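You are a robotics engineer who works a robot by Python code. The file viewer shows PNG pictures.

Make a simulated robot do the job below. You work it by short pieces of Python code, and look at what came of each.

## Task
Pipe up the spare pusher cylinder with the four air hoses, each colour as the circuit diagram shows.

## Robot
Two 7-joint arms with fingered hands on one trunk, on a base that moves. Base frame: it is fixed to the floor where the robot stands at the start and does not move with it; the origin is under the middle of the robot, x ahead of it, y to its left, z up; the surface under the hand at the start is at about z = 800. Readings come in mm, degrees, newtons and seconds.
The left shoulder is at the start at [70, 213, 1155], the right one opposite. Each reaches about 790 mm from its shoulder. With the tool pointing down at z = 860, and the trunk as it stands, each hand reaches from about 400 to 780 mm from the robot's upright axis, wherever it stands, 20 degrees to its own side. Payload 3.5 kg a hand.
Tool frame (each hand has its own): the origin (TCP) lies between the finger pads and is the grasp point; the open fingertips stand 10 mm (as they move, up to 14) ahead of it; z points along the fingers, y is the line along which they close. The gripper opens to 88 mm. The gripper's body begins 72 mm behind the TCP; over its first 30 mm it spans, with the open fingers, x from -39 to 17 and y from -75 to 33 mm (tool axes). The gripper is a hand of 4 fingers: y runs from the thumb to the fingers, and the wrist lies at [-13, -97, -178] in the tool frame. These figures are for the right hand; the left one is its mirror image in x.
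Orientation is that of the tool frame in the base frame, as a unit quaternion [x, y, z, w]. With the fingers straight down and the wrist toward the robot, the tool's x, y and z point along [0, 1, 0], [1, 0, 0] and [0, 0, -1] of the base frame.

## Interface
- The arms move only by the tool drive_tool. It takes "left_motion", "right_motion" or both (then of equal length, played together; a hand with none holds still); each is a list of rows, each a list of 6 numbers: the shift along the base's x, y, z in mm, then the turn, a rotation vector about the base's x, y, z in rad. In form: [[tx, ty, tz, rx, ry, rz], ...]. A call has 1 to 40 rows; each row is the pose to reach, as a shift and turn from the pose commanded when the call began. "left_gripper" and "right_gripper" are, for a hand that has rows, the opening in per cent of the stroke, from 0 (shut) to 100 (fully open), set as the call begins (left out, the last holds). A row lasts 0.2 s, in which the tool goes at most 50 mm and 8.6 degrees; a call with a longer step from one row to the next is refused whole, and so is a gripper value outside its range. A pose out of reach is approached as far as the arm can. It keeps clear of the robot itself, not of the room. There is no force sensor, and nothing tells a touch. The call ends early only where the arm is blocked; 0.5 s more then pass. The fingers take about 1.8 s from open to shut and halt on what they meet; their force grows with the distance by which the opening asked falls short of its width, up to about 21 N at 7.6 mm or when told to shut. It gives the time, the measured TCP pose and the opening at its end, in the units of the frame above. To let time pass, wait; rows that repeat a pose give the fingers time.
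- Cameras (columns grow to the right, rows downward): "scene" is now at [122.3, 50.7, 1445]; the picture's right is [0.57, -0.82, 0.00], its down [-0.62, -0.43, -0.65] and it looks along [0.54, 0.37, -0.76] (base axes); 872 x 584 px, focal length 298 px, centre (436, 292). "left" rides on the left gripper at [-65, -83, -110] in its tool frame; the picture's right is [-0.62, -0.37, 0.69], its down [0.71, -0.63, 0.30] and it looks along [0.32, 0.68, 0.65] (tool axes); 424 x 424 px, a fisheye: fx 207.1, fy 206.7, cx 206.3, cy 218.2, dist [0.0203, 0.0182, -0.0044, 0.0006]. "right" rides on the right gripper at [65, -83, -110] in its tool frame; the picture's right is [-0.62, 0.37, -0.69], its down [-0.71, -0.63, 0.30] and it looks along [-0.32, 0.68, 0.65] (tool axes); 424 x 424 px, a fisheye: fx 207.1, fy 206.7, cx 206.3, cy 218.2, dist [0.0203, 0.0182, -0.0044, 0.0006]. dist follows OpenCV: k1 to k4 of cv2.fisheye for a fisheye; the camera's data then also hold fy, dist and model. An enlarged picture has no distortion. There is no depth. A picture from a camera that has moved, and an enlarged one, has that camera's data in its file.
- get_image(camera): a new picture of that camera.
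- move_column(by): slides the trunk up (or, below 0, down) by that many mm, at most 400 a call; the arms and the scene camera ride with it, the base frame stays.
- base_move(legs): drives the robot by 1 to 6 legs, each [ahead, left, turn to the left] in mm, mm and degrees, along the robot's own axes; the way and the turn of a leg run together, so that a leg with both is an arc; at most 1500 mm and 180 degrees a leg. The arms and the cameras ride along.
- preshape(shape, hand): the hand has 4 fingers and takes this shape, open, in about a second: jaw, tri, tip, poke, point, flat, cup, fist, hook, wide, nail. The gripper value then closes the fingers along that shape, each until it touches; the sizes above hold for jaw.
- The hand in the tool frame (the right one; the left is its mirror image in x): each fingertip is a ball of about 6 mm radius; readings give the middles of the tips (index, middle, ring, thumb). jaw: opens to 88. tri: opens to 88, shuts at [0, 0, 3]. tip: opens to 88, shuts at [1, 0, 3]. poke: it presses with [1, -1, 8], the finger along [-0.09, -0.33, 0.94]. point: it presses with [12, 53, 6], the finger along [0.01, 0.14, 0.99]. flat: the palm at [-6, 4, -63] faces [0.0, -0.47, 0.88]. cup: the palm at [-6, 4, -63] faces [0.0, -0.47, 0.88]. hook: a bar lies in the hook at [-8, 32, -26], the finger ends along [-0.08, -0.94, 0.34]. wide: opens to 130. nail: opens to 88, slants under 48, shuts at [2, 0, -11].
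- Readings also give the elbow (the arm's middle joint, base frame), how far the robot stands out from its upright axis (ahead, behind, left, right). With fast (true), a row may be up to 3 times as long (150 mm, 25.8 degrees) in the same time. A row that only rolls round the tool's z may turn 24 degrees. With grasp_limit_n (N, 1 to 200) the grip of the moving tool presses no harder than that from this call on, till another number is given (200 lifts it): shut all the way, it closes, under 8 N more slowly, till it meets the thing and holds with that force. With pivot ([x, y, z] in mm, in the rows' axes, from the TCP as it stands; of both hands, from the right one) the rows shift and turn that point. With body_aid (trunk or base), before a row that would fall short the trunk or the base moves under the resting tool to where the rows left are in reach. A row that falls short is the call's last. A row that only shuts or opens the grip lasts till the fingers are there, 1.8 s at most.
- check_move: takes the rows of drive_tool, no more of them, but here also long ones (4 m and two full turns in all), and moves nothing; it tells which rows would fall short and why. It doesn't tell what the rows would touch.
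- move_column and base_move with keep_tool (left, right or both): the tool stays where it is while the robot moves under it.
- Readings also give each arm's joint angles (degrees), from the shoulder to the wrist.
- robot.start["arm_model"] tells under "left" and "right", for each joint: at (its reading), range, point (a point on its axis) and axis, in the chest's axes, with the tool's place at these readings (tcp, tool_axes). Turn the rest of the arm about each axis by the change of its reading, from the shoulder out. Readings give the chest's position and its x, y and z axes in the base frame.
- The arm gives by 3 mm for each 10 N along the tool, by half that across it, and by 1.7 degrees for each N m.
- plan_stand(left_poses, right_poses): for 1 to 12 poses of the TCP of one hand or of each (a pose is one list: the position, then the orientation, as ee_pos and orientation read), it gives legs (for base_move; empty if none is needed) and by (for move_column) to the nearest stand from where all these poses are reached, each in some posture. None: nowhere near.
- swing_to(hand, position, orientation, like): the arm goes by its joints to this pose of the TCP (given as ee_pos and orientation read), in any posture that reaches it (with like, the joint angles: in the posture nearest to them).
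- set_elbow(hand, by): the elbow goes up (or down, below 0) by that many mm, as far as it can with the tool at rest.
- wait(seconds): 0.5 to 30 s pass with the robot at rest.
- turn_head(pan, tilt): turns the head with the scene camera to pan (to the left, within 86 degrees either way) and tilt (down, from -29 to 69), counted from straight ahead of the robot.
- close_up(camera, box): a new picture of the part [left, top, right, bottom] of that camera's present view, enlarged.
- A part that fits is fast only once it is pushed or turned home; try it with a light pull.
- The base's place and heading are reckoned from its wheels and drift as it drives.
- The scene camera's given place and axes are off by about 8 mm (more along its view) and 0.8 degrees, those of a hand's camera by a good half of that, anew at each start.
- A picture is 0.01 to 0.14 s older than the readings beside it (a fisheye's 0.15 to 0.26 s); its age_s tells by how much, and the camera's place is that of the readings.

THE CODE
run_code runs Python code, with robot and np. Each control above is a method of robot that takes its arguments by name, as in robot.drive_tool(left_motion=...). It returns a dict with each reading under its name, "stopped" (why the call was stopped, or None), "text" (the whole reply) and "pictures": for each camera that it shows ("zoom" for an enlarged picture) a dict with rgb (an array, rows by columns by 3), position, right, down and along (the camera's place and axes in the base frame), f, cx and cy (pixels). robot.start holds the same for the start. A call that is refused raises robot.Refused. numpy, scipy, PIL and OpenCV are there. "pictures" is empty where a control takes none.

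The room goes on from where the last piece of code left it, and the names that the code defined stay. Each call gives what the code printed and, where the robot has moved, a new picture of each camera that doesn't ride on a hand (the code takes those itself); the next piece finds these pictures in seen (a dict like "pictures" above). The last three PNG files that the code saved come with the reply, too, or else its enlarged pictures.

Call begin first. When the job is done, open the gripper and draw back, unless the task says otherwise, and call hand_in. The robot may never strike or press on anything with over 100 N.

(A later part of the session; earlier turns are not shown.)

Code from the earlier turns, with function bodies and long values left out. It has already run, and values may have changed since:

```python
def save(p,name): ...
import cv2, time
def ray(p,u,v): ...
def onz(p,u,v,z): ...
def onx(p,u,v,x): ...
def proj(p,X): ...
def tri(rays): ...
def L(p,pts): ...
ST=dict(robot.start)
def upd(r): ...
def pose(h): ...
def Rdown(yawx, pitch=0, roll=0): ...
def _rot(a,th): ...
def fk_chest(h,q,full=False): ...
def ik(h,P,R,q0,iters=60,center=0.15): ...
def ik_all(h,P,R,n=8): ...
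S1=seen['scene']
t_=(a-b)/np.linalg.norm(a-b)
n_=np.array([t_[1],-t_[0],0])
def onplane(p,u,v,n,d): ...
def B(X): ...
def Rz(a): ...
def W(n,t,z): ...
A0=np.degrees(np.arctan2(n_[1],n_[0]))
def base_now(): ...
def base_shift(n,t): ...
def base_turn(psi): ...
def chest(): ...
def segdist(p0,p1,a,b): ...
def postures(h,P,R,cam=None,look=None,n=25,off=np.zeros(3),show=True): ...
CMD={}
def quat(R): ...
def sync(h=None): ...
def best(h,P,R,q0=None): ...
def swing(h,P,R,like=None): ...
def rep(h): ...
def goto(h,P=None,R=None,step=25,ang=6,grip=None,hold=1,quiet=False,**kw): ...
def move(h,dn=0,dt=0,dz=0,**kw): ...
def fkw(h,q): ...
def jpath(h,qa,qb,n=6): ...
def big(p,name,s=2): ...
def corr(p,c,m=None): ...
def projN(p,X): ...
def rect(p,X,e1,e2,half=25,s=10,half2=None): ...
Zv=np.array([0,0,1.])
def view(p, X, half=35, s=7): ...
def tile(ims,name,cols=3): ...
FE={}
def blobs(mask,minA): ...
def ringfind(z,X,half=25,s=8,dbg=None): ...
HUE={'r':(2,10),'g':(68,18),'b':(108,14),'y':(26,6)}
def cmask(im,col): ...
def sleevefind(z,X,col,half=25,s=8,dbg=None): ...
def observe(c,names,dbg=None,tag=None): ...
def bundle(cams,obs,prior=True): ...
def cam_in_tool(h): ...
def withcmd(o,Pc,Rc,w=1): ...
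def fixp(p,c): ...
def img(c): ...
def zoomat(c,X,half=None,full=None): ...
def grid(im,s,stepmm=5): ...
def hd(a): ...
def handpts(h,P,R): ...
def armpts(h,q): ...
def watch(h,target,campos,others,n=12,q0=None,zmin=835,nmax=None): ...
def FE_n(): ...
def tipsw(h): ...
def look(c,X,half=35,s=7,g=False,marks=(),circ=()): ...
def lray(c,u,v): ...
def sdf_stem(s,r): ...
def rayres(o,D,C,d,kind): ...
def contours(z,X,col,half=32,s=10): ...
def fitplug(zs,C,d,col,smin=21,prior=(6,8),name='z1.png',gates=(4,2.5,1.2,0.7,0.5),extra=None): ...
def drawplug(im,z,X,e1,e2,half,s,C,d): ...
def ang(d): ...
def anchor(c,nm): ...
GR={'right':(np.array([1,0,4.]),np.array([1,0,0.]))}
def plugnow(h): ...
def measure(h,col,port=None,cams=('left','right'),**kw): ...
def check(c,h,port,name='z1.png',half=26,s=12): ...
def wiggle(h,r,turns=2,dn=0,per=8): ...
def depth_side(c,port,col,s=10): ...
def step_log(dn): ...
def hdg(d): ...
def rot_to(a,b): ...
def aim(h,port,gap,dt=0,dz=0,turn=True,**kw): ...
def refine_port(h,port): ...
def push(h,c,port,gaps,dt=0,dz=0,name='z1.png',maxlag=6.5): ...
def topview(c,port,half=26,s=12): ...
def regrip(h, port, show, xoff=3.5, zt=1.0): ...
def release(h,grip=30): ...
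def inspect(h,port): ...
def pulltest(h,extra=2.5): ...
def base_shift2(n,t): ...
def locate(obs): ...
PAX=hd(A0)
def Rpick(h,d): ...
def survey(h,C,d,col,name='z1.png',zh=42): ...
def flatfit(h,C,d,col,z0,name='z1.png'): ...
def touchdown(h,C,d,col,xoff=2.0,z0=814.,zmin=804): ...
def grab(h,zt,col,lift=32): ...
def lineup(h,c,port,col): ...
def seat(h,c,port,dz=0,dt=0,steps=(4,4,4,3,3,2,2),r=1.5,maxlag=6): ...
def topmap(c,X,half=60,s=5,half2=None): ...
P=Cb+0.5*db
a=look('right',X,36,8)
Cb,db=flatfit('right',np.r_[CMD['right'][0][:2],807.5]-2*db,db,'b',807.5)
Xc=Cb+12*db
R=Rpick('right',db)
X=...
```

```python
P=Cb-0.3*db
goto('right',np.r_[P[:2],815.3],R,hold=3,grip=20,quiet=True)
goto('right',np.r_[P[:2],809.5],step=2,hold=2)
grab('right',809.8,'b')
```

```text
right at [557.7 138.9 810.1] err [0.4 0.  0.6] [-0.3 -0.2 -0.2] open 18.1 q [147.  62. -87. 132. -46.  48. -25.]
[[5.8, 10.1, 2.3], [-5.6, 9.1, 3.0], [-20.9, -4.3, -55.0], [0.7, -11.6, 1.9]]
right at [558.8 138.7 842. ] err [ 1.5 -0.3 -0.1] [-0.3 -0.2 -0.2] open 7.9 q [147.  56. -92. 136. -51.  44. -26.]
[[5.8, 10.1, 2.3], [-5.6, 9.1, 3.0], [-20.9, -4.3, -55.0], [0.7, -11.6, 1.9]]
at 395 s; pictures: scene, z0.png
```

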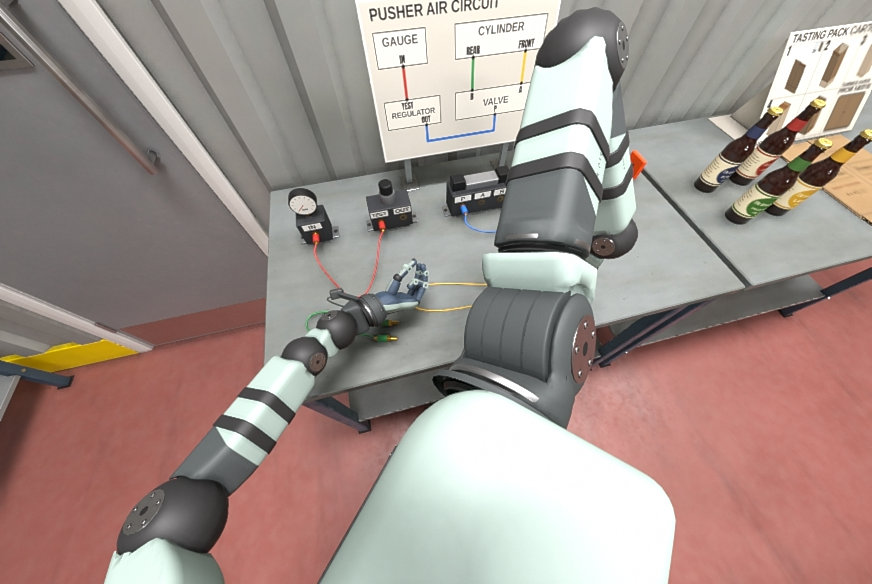

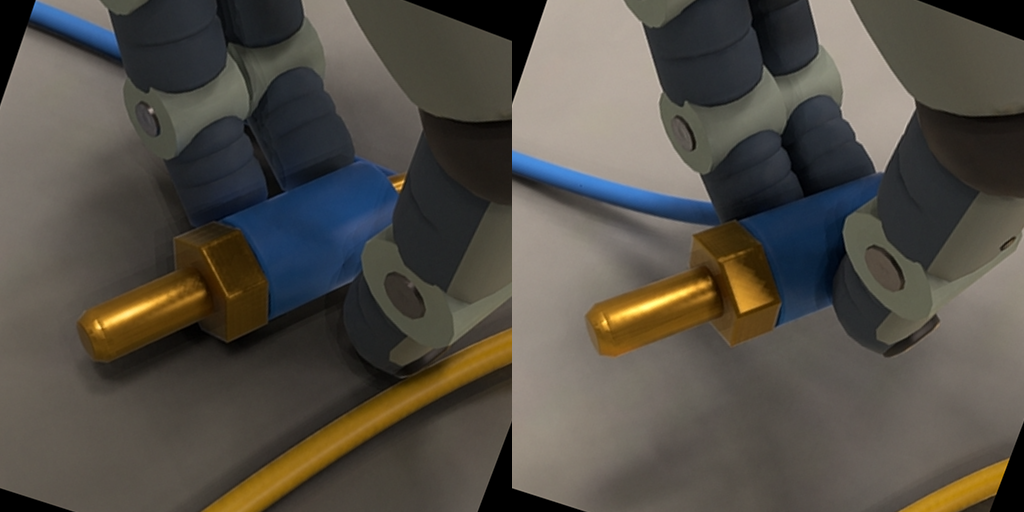

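```python
oth=[];qr=[121,10,-35,105,10,-25,100]
for Pq,Rq in((FE['OUT']-18*n_,Rdown(A0)),(FE['OUT']-105*n_,Rdown(A0))):
    q,e,m=best('right',Pq,Rq,qr); print(q.round(),e,m); oth+=armpts('right',q)
qs=watch('left',FE['OUT']-25*n_,W(660,700,910),oth,n=1,q0=np.array(ST['left_joint angles']),zmin=850)
PL,RL,_=fkw('left',qs[0]); goto('left',PL,RL,step=20,hold=1)
goto('right',W(620,300,850),Rdown(45),step=15,ang=4,hold=0)
goto('right',FE['OUT']-105*PAX+[0,0,8],Rdown(A0),step=15,ang=4,hold=0)
lineup('right','left','OUT','b')
```

```text
[107.  12. -23.  71.  25. -51.  97.] 1.2710574864626038e-13 35.17324503406252
[118.  13. -10.  96.  36. -35. 101.] 2.604892696897332e-13 35.94244871320444
0.9 [ 71. -10.  79.  53.  12. -41.  98.] cam [626. 714. 918.] tcp [639. 562. 920.] elbow [ 264.  801. 1059.] dir [ 0.41 -0.13  0.9 ]
left at [637.6 560.9 919.5] err [-1.8 -1.2 -0.1] [ 0.  -0.2 -0.2] open 6.1 q [ 71. -10.  80.  54.  14. -40.  96.]
right at [620.5 299.5 850. ] err [ 0.5 -0.5  0. ] [-0.3  0.1 -0.1] open 7.9 q [122.   9. -34. 138.  14.  22.  81.]
right at [717.  422.5 847.7] err [ 1.6 -1.  -0.6] [-0.3  0.3 -0. ] open 7.9 q [118.   5. -21.  98.  21. -38. 108.]
port [820.41 423.57 840.3 ] -> [820.25 423.29 840.3 ]
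anchor left OUT [ 0.    0.49 -1.71]
in hand [ 0.93 -1.98  1.46] [ 1.    0.08 -0.01] dir (np.float64(-4.7), np.float64(0.4)) tip-port [-71.03  -1.48   1.79]
anchor left OUT [-0.   -0.01 -0.02]
in hand [ 1.24 -1.94  1.83] [ 1.    0.07 -0.02] dir (np.float64(0.5), np.float64(0.5)) tip-port [-23.69   0.27  -0.1 ]
right at [784.  421.6 841.5] err [ 1.1  0.3 -0.6] [-0.2 -0.  -0.2] open 7.9 q [110.   9. -26.  80.  19. -45.  99.]
at 407 s; pictures: scene, z0.png, z1.png
```

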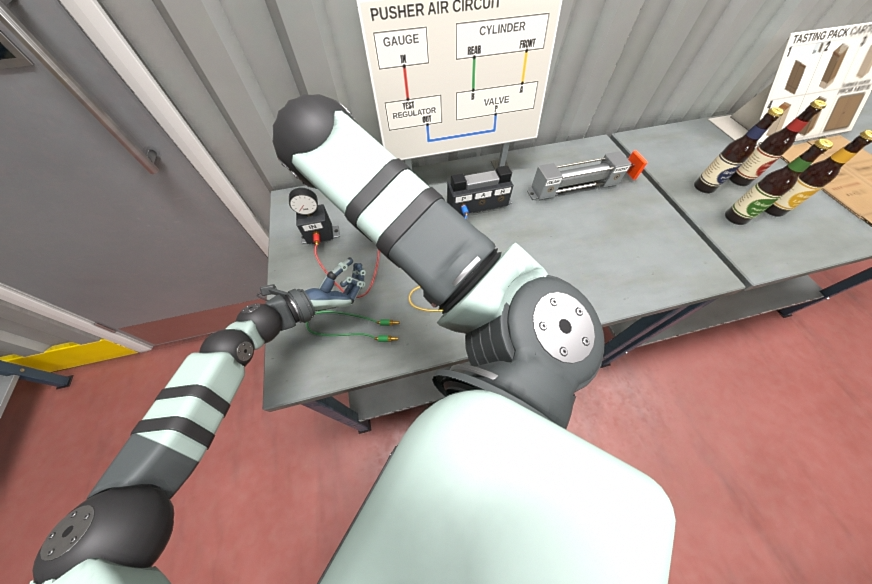

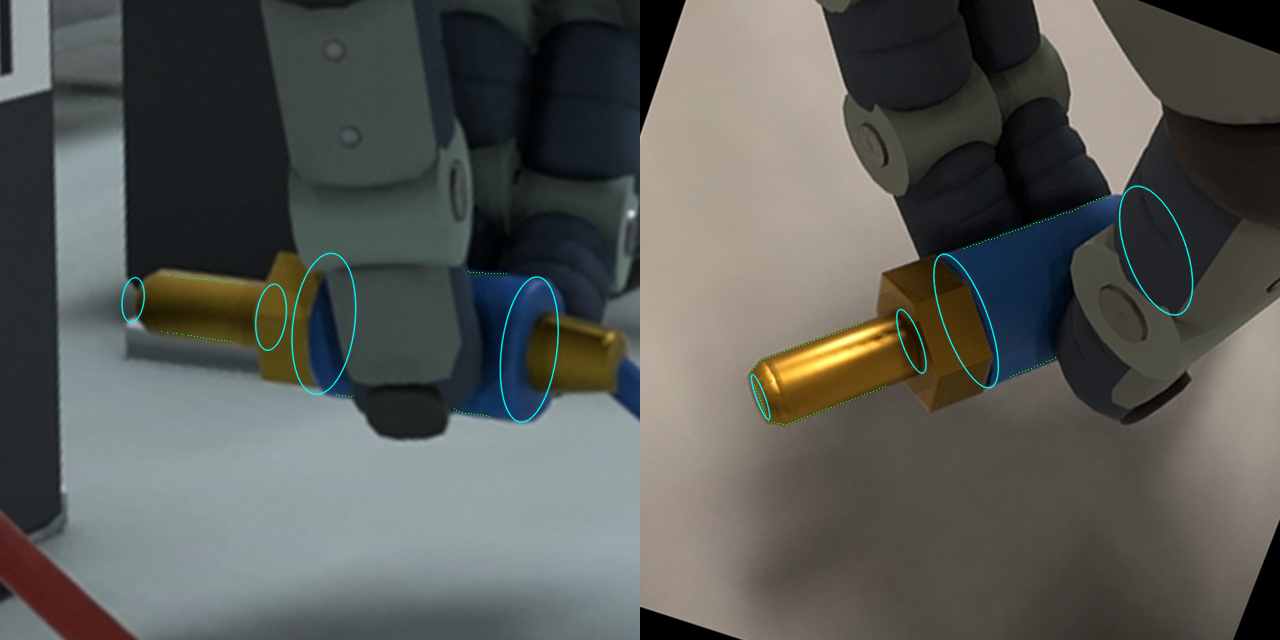

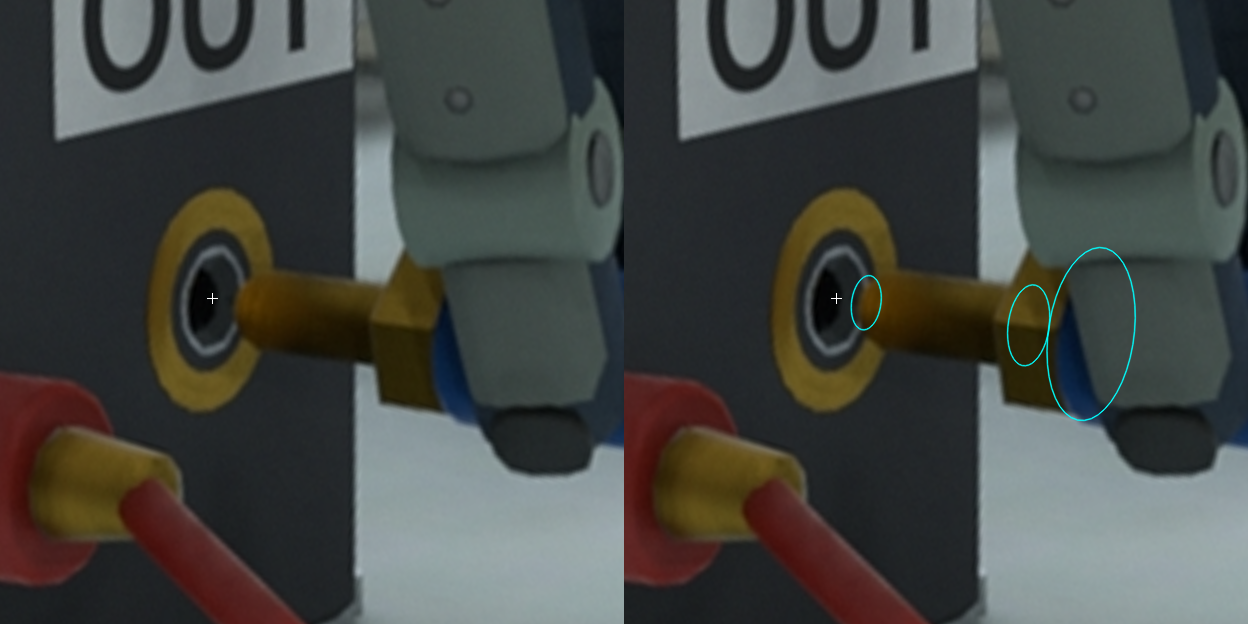

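```python
seat('right','left','OUT',dz=0.5,dt=0.8)
```

```text
right at [790.8 422.6 843.3] err [0.8 0.5 0.7] [-0.2 -0.  -0.1] open 7.9 q [110.  10. -26.  78.  19. -46.  98.]
right at [793.7 422.5 841.7] err [-0.3 -0.2 -1.4] [-0.4  0.1 -0.4] open 8.0 q [109.  10. -26.  77.  19. -47.  98.]
right at [797.4 421.6 843.1] err [-0.6 -1.  -0. ] [-0.3  0.1 -0.2] open 8.0 q [109.  10. -26.  75.  19. -48.  98.]
right at [799.8 421.8 843.3] err [-2.2 -0.8  0.2] [-0.2  0.3 -0.5] open 7.9 q [108.  10. -26.  74.  19. -48.  97.]
right at [800.5 421.9 842.1] err [-4.5 -0.8 -1. ] [-0.6  0.5 -0.2] open 7.8 q [108.  11. -26.  73.  19. -49.  97.]
right at [804.4 421.6 842.5] err [-3.6 -1.  -0.6] [-0.4  0.5 -0.5] open 7.8 q [107.  11. -26.  72.  19. -50.  97.]
right at [805.3 422.2 842.4] err [-4.7 -0.5 -0.7] [-0.5  0.5 -0.5] open 7.8 q [107.  11. -26.  72.  19. -50.  97.]
right at [805.8 422.3 842.5] err [-6.2 -0.4 -0.6] [-0.5  0.5 -0.5] open 7.8 q [107.  11. -26.  71.  19. -50.  96.]
[[4.8, 9.0, 2.4], [-6.8, 8.8, 2.3], [-20.9, -4.3, -55.0], [-0.5, -11.5, 2.3]]
at 425 s; pictures: scene, z1.png
```

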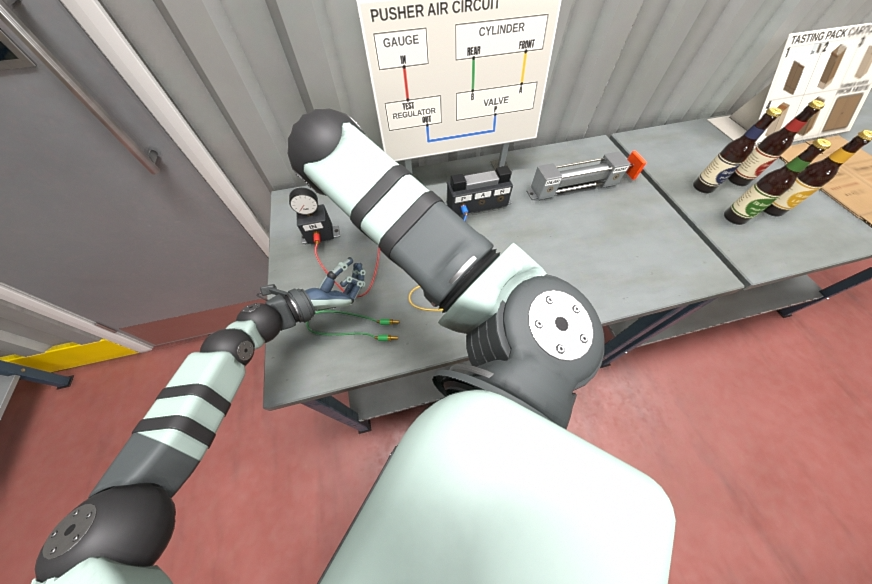

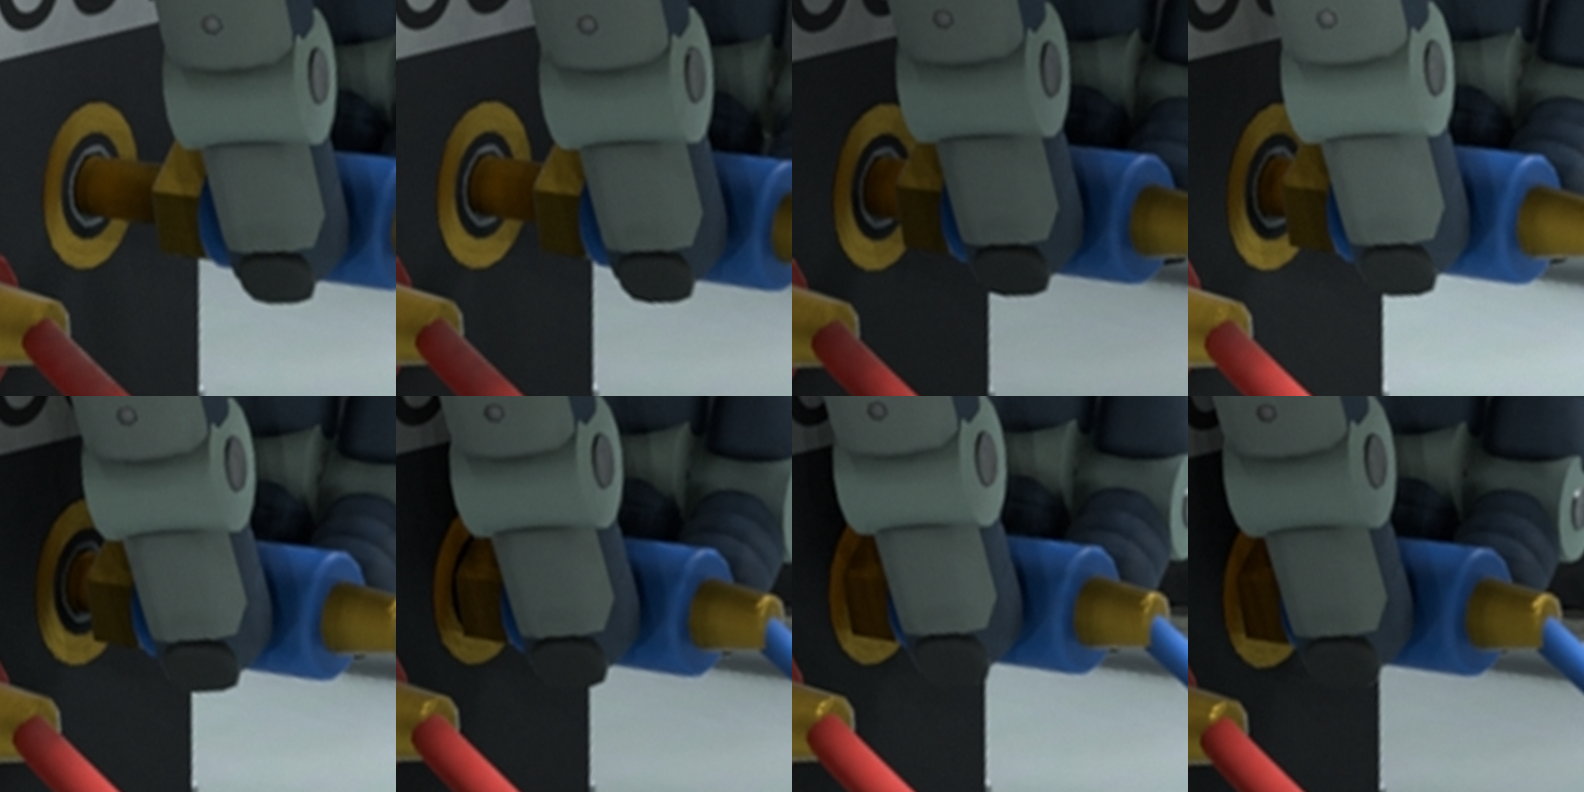

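```python
pulltest('right',2)
release('right',27); tile([inspect('right','OUT'),look('left',FE['OUT']-14*PAX,22,8)],'z0.png')
goto('right',W(690,250,980),Rdown(50),hold=3); f=img('right'); big(f,'z1.png')
```

```text
right at [803.9 422.7 843.1] err [ 1.   0.1 -0. ] [-0.1  0.  -0.1] open 7.8 q [108.  11. -26.  74.  19. -48.  97.]
right at [691.5 249.6 979.7] err [ 1.5 -0.4 -0.3] [-0.1  0.3 -0.5] open 23.9 q [149.   8. -57. 130.   5.   2.  46.]
(camera off its command by [ 3.3 -1.2 -0.4] )
at 437 s; pictures: scene, z0.png, z1.png
```

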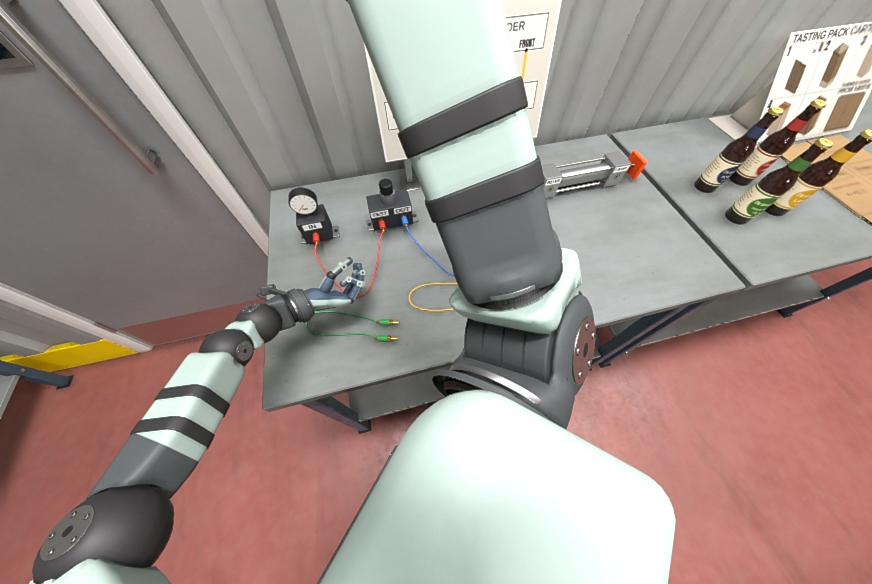

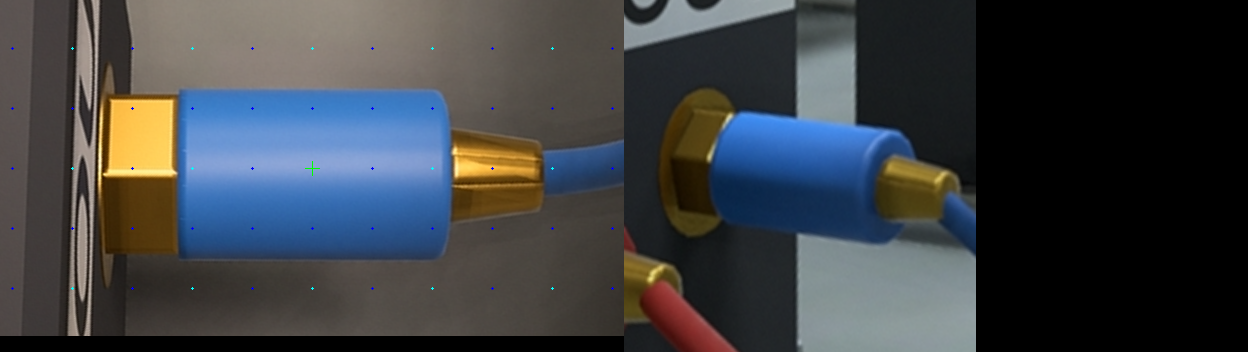

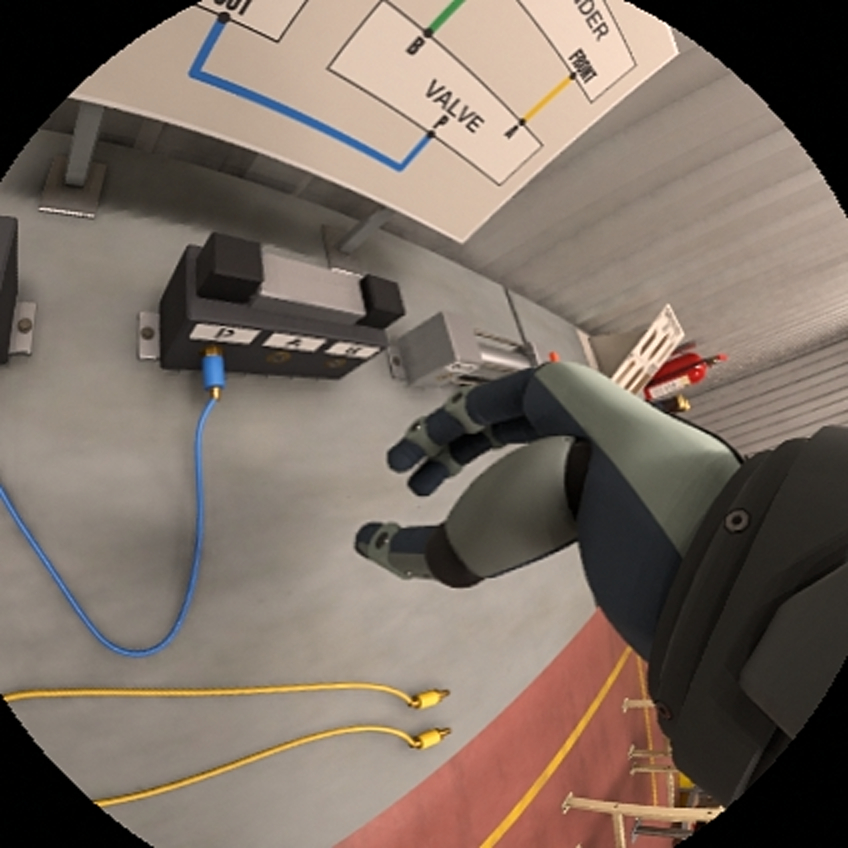

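```python
FE['g2']=W(546,527,807.5); FE['g1']=W(508,537,807.5)
for nm,off in(('y2',0),('y2',-150),('y2',-300),('g2',0),('g2',200),('g2',350)):
    print(nm,off); o=postures('right',FE[nm]+[0,0,10],Rdown(-96),n=14,off=off*t_,show=False)
    o.sort(key=lambda t:-t[0])
    for x in o[:4]: print('   %3.0f'%x[0],x[1].round(),x[2].round())
for u,v in((622,160),(635,200),(683,203)): print(B(onz(S1,u,v,800)))
```

```text
y2 0
    15 [147.  59. -76. 102.  -7. -50. 157.] [ 569.  232. 1257.]
y2 -150
    14 [ 32. 110. 106. 119.  59. -32. 158.] [ 506.  -10. 1222.]
    13 [ 26. 111. 109. 119.  56. -33. 159.] [ 510.   -4. 1230.]
     5 [ 72. 109.  80. 116.  79. -27. 154.] [ 484.  -35. 1169.]
y2 -300
    19 [ 121.   20.  -37.  125.  -39.  -30. -151.] [ 580.  158. 1272.]
    19 [ 123.   22.  -35.  125.  -34.  -31. -152.] [ 582.  144. 1278.]
    11 [ 137.   44.  -20.  126.    2.  -32. -161.] [ 589.   31. 1284.]
g2 0
    23 [ 123.   44.   11.  110.   14.  -39. -149.] [ 607.  364. 1246.]
     5 [  86.   65.   75.  106.   65.  -30. -167.] [ 612.  292. 1135.]
g2 200
    15 [ 113.   26.  -53.  114.  -53.  -37. -157.] [ 601.  634. 1237.]
    15 [ 113.   26.  -53.  114.  -52.  -37. -157.] [ 601.  633. 1237.]
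     8 [ 46.  97. 108. 112.  74. -31. 164.] [ 537.  357. 1165.]
     6 [ 70.  96.  87. 111.  78. -29. 163.] [ 534.  354. 1153.]
g2 350
    28 [ 14. 112. 109. 100.  56. -44. 140.] [ 520.  507. 1237.]
    27 [ 16. 112. 108. 100.  57. -43. 140.] [ 519.  505. 1235.]
    13 [ 37. 109.  97.  97.  71. -38. 134.] [ 504.  485. 1209.]
    11 [151.  57. -62. 104.   7. -51. 161.] [ 568.  589. 1270.]
[ 737.22 -509.    800.  ]
[ 605.47 -512.39  800.  ]
[ 596.51 -631.74  800.  ]
at 437 s; pictures: none, as the robot has not moved
```

```python
C=onz(f,428/2,699/2,807.5); T=onz(f,450/2,693/2,807.5); print(B(C),B(FE['y2']))
dy=hd(-96.5); Cy=W(505,109,807.5)
def chk(h,way):
    P0,R0=CMD[h]; rows=[[float(x) for x in np.r_[P-P0,cv2.Rodrigues(R@R0.T)[0].ravel()]] for P,R in way]
    print(robot.check_move(**{h+'_motion':rows})['text'].split('\n')[0])
way=[(W(660,180,900),Rdown(0)),(W(580,130,870),Rdown(-50)),(Cy+[0,0,40],Rpick('right',dy)),(Cy+[0,0,2],Rpick('right',dy))]
chk('right',way)
```

```text
[507.24 109.25 807.5 ] [506.72 112.19 809.  ]
every row is in reach
at 437 s; pictures: scene
```

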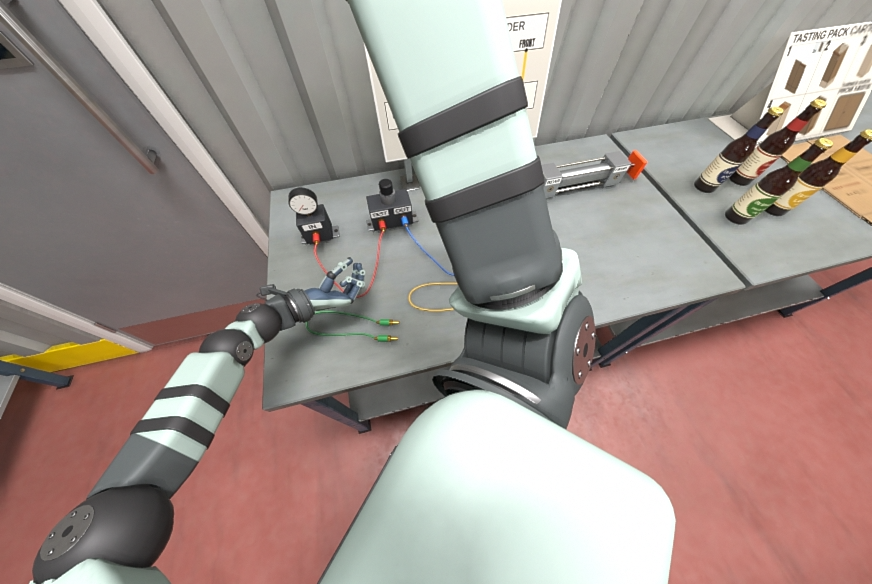

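```python
HUE['y']=(24,10)
goto('right',*way[0],step=20,hold=0); goto('right',*way[1],step=20,hold=0)
R=Rpick('right',dy); goto('right',Cy+R@np.array([0,-18,-38.]),R,step=20,hold=3,grip=28)
Cy,dy=flatfit('right',Cy,dy,'y',807.5); print(B(Cy),ang(dy))
```

```text
right at [662.1 179.5 901.1] err [ 2.1 -0.5  1.1] [-0.2  0.1 -0.6] open 23.9 q [134.  24. -51. 116.  16. -19.  89.]
right at [581.2 130.1 868.7] err [ 1.2  0.1 -1.3] [-0.2  0.2 -0.4] open 23.9 q [141.  43. -58. 107.  19. -41. 117.]
right at [521.6 104.5 845.2] err [-0.7  0.6 -0.3] [ 0.   0.3 -0.1] open 24.4 q [162.  58. -79.  99.  10. -56. 149.]
[508.08 113.68 807.5 ] (np.float64(-105.8), np.float64(0.0))
at 444 s; pictures: scene, z1.png
```

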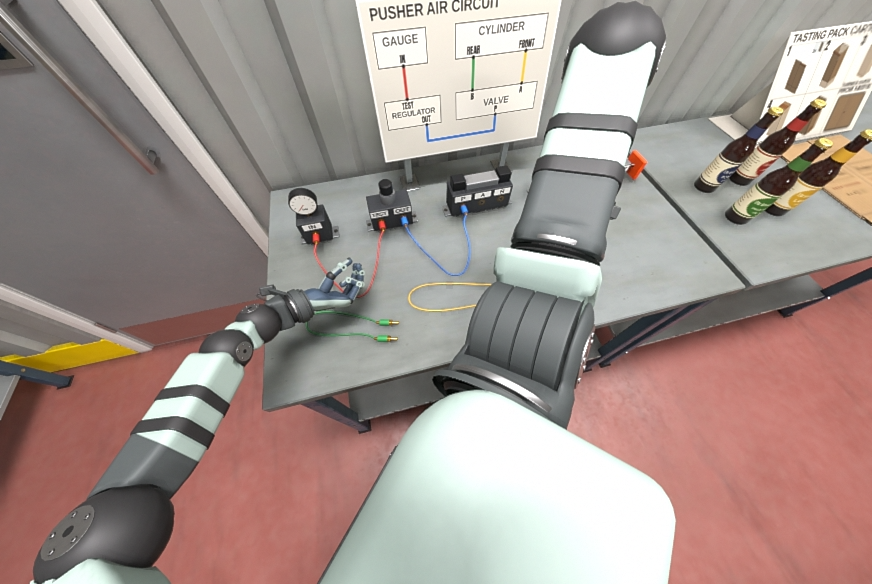

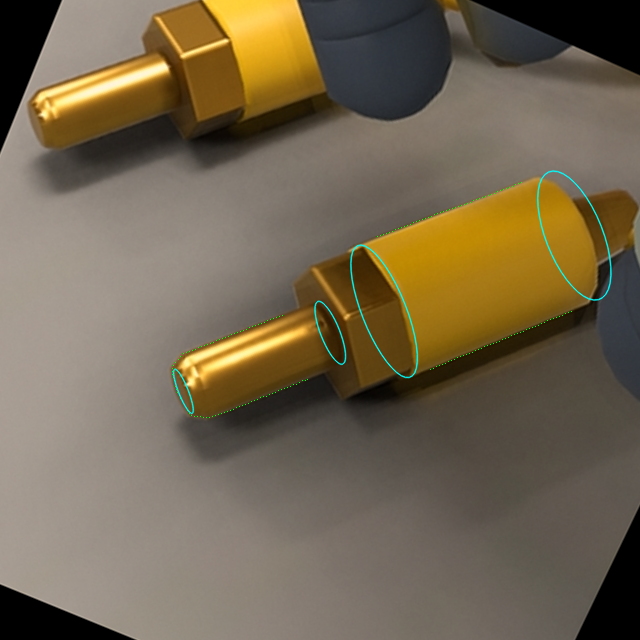

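```python
zc,dn=touchdown('right',Cy,dy,'y',xoff=1.8,z0=813)
zt=813-dn; print('touch',zt)
grab('right',zt,'y')
goto('left',*fkw('left',[59,-14,86,67,15,-22,88])[:2],step=20,hold=2)
```

```text
z 811.8 sunk 0.22 step 0.22 read 0.0 1.0
touch 812.7804196418388
[[6.6, 9.3, 4.3], [-7.0, 10.2, 1.8], [-20.7, -3.6, -55.2], [0.2, -9.3, 1.9]]
right at [507.7 114.7 845.7] err [-0.9 -0.7  0.6] [-0.2  0.4 -0.5] open 0.0 q [158.  56. -79. 103.   4. -53. 151.]
[[7.6, -2.0, 0.3], [-7.6, -5.3, -1.7], [-21.5, -5.5, -53.8], [0.9, 10.1, -2.9]]
left at [598.  426.7 925. ] err [-1.  -1.4 -0.8] [-0.1 -0.2  0.2] open 6.1 q [ 62. -14.  80.  68.   8. -22.  93.]
at 455 s; pictures: scene, z0.png
```

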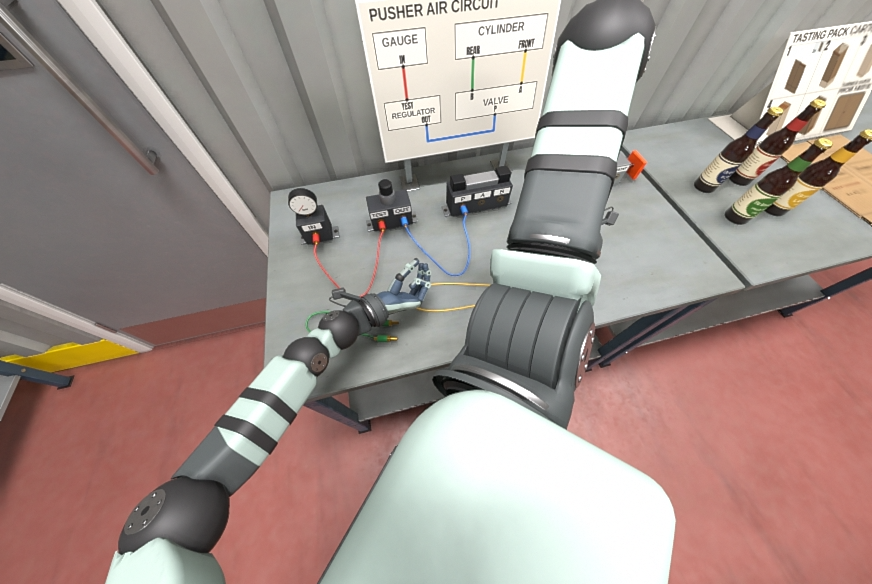

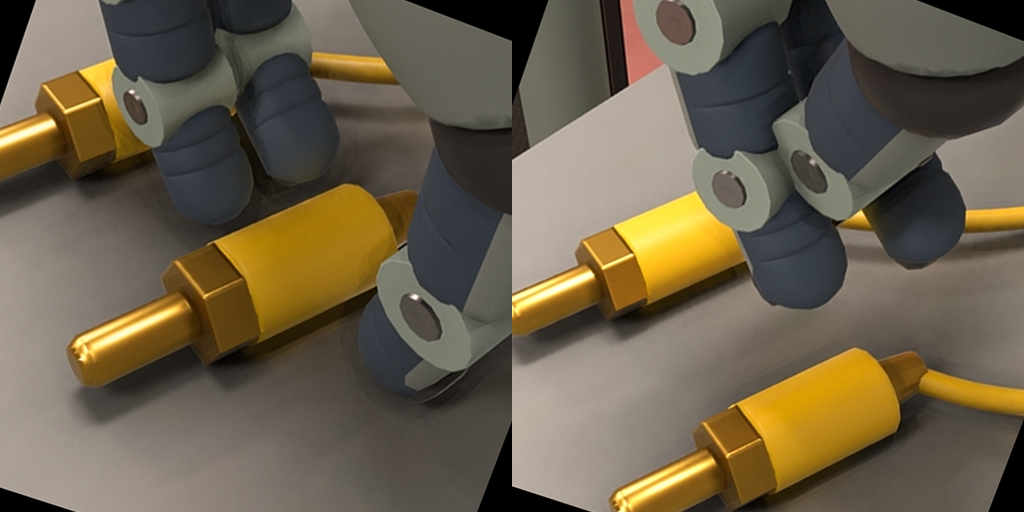

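```python
def touchdown(h,C,d,col,xoff=2.0,z0=814.,zmin=805):
    R=Rpick(h,d); P=C-xoff*d
    goto(h,np.r_[P[:2],z0+12],R,step=12,hold=0,quiet=True); goto(h,np.r_[P[:2],z0],step=4,hold=3,quiet=True)
    X=C+22*d; f=img(h); u,v=proj(f,X); box=[float(u-36),float(v-36),float(u+36),float(v+36)]
    def cen():
        z=robot.close_up(camera=h,box=box)['pictures']['zoom']
        return z,cv2.cvtColor(z['rgb'],cv2.COLOR_RGB2GRAY).astype(np.float32)
    z,g0=cen(); zz=dict(z); zz['raw']=f['raw']; zz=corr(zz,h); uv=proj(zz,X); e=proj(zz,X+Zv)-uv
    u0,v0=int(uv[0]),int(uv[1]); T=g0[v0-55:v0+55,u0-55:u0+55]; last=0; zc=z0; small=0
    while zc>zmin:
        zc-=1.25; goto(h,np.r_[P[:2],zc],hold=2,quiet=True); _,g=cen()
        m=cv2.matchTemplate(g,T,cv2.TM_CCOEFF_NORMED); m=cv2.resize(m,None,fx=4,fy=4,interpolation=cv2.INTER_CUBIC); _,mx,_,loc=cv2.minMaxLoc(m)
        s=(np.array(loc)+.5)/4-.5-[u0-55,v0-55]; dn=s@e/(e@e)
        print('z %.1f sunk %.2f step %.2f read %.1f'%(zc,dn,dn-last,pose(h)[0][2]-zc),round(mx,2))
        small=small+1 if dn-last<0.6 else 0
        if small>=2 and zc<810: break
        last=dn
    return z0-dn
goto('right',grip=28,hold=5)
Cy,dy=flatfit('right',Cy,dy,'y',807.5); print(B(Cy),ang(dy))
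zt=touchdown('right',Cy,dy,'y',xoff=1.8); print(zt)
```

```text
right at [507.7 114.6 845.7] err [-0.9 -0.8  0.6] [-0.2  0.4 -0.5] open 24.5 q [158.  56. -79. 104.   4. -53. 151.]
[509.78 113.02 807.5 ] (np.float64(-106.8), np.float64(-0.0))
z 812.8 sunk 0.89 step 0.89 read 1.6 1.0
z 811.5 sunk 1.64 step 0.76 read 0.1 1.0
z 810.2 sunk 3.66 step 2.02 read 0.4 1.0
z 809.0 sunk 4.44 step 0.78 read 2.3 0.99
z 807.8 sunk 4.91 step 0.48 read 3.4 0.99
z 806.5 sunk 4.48 step -0.43 read 5.0 1.0
809.5213937846518
at 465 s; pictures: scene, z1.png
```

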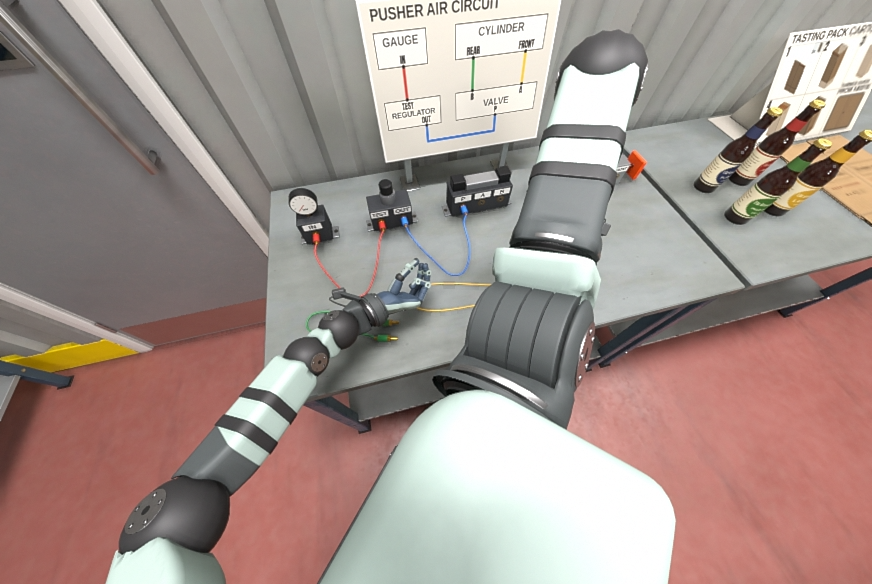

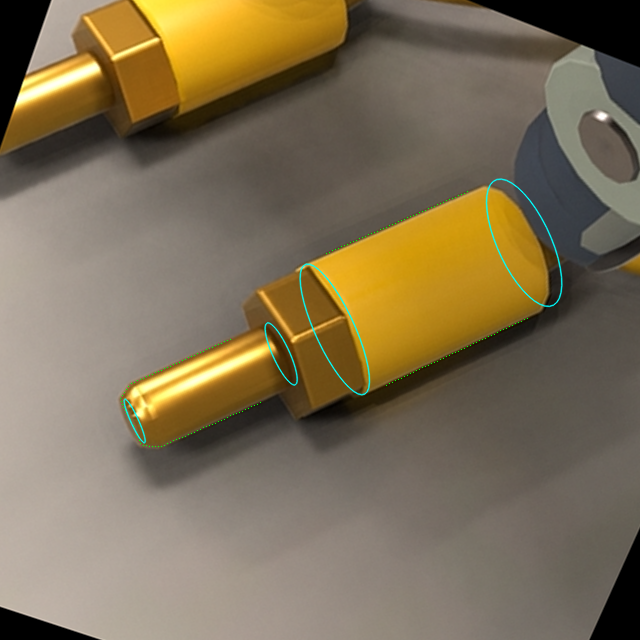

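```python
grab('right',809.6,'y')
```

```text
[[7.7, 9.6, 3.7], [-6.8, 9.4, 2.3], [-20.6, -3.2, -55.0], [0.2, -10.6, 2.0]]
right at [509.7 114.4 843.4] err [-0.6 -0.3  1.5] [ 0.2  0.3 -0.2] open 6.3 q [159.  57. -79. 102.   4. -53. 152.]
[[7.7, 9.6, 3.7], [-6.8, 9.4, 2.3], [-20.6, -3.2, -55.0], [0.2, -10.6, 2.0]]
at 471 s; pictures: scene, z0.png
```

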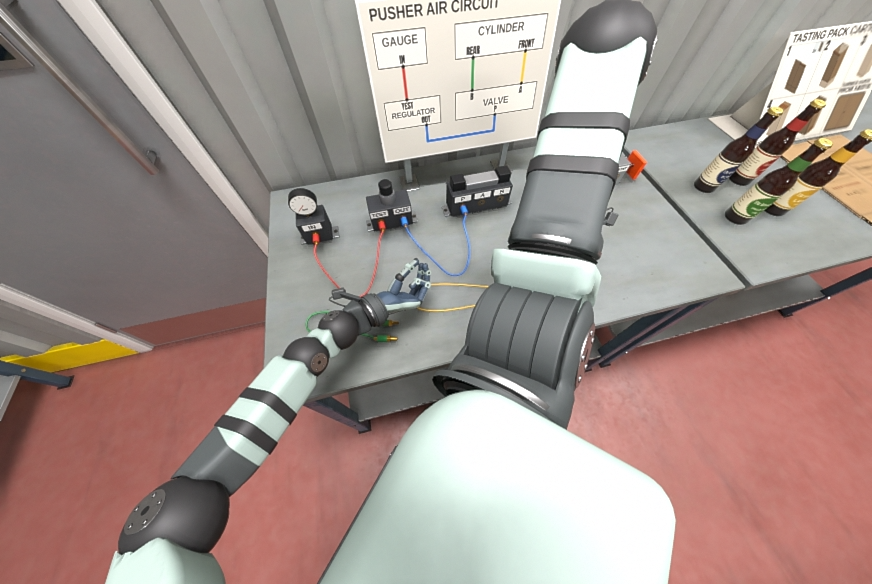

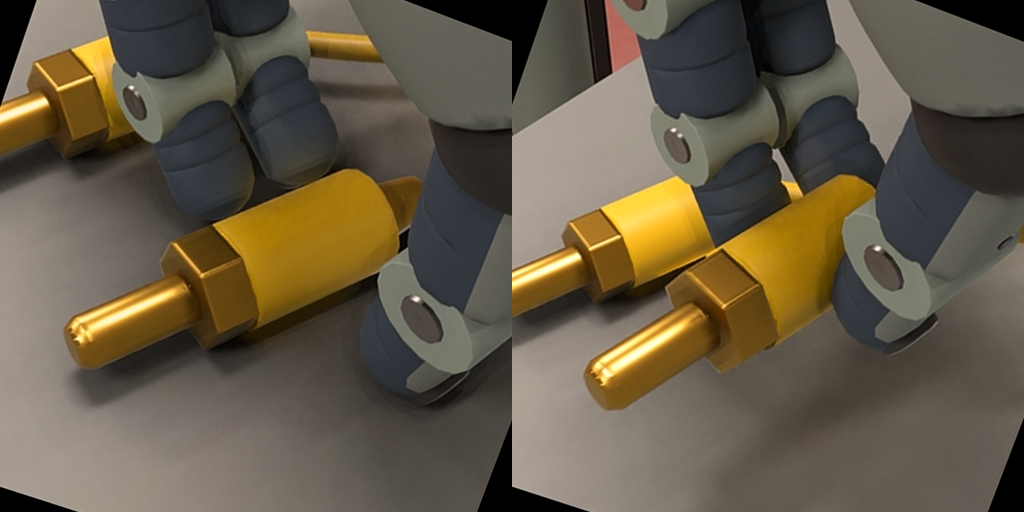

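```python
FE['A'][2]=839.5; GR['right']=(np.array([2.,-1.5,3.]),np.array([0.99,-0.12,0]))
goto('right',W(600,140,855),Rdown(-45),step=15,ang=4,hold=0)
goto('right',FE['A']-105*PAX+[0,0,10],Rdown(A0),step=15,ang=4,hold=0)
lineup('right','left','A','y')
```

```text
right at [599.9 140.7 856. ] err [-0.1  0.7  1. ] [-0.3  0.1 -0.2] open 6.4 q [130.  39. -55. 106.   9. -40. 121.]
right at [716.3 203.7 849.3] err [ 0.4  0.7 -0.2] [-0.4  0.2 -0.5] open 6.4 q [118.  23. -47. 104.   6. -18.  91.]
port [820.9  203.07 839.5 ] -> [818.83 202.59 839.5 ]
no ring
in hand [ 4.8  -0.53  1.76] [ 0.99 -0.15  0.  ] dir (np.float64(1.9), np.float64(-0.2)) tip-port [-65.19   0.28   1.15]
no ring
in hand [ 4.54 -0.49  2.2 ] [ 0.99 -0.15  0.  ] dir (np.float64(-0.0), np.float64(-0.1)) tip-port [-24.27  -0.01  -0.48]
right at [778.9 201.6 842.1] err [ 0.8 -1.2  0.4] [-0.5  0.2  0. ] open 6.4 q [111.  29. -44.  83.   6. -36.  97.]
at 482 s; pictures: scene, z0.png, z1.png
```

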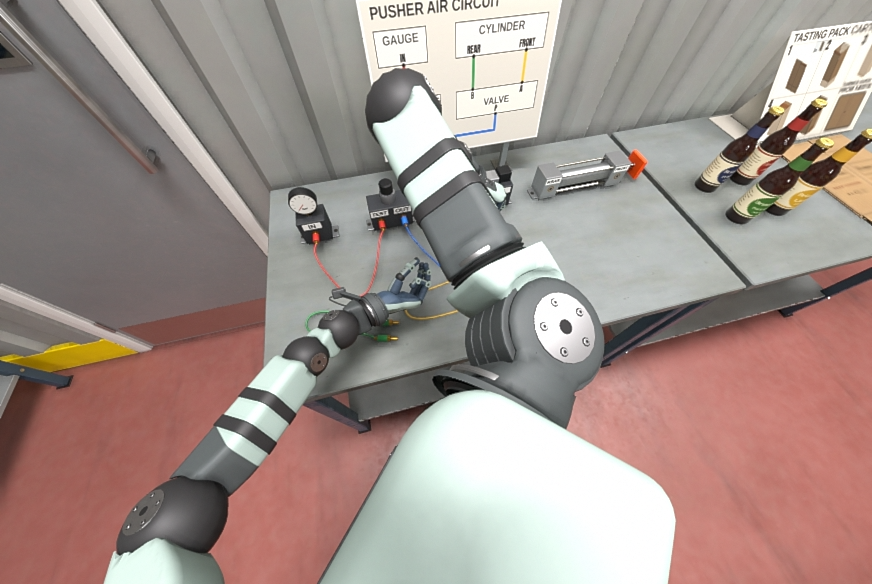

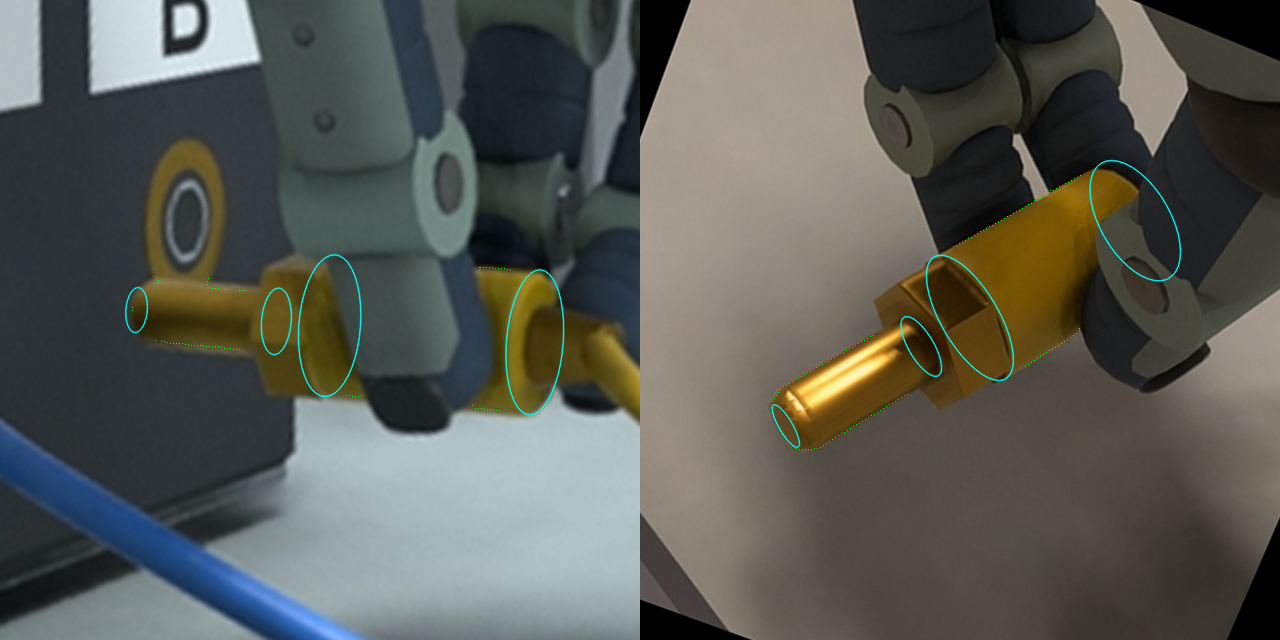

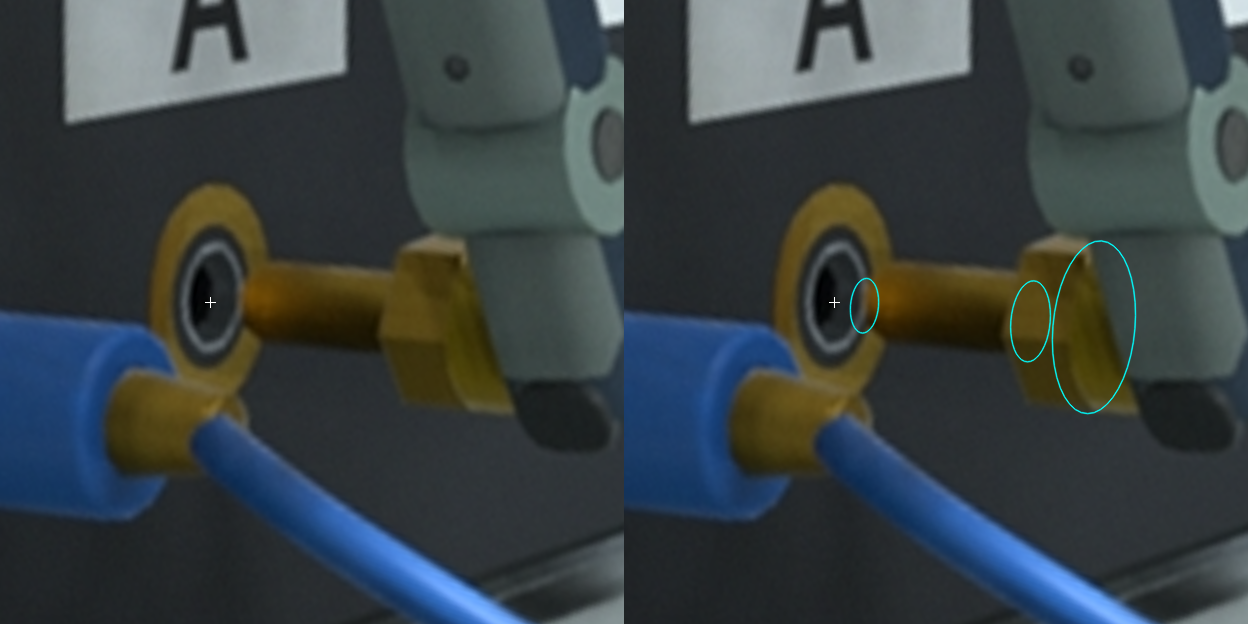

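```python
aim('right','A',0.5,dt=1,turn=False,step=1.5,hold=3); a=check('left','right','A',None)[0]
aim('right','A',-3,dt=1,turn=False,step=1.5,hold=3); b=check('left','right','A',None)[0]; tile([a,b],'z1.png')
```

```text
right at [781.4 203.5 841.1] err [ 0.9 -0.3 -0.6] [-0.5  0.2  0. ] open 6.4 q [111.  29. -44.  82.   6. -36.  97.]
right at [784.1 203.9 840.8] err [ 0.   0.1 -0.9] [-0.5  0.1  0. ] open 6.3 q [110.  29. -44.  81.   6. -37.  97.]
at 484 s; pictures: scene, z1.png
```

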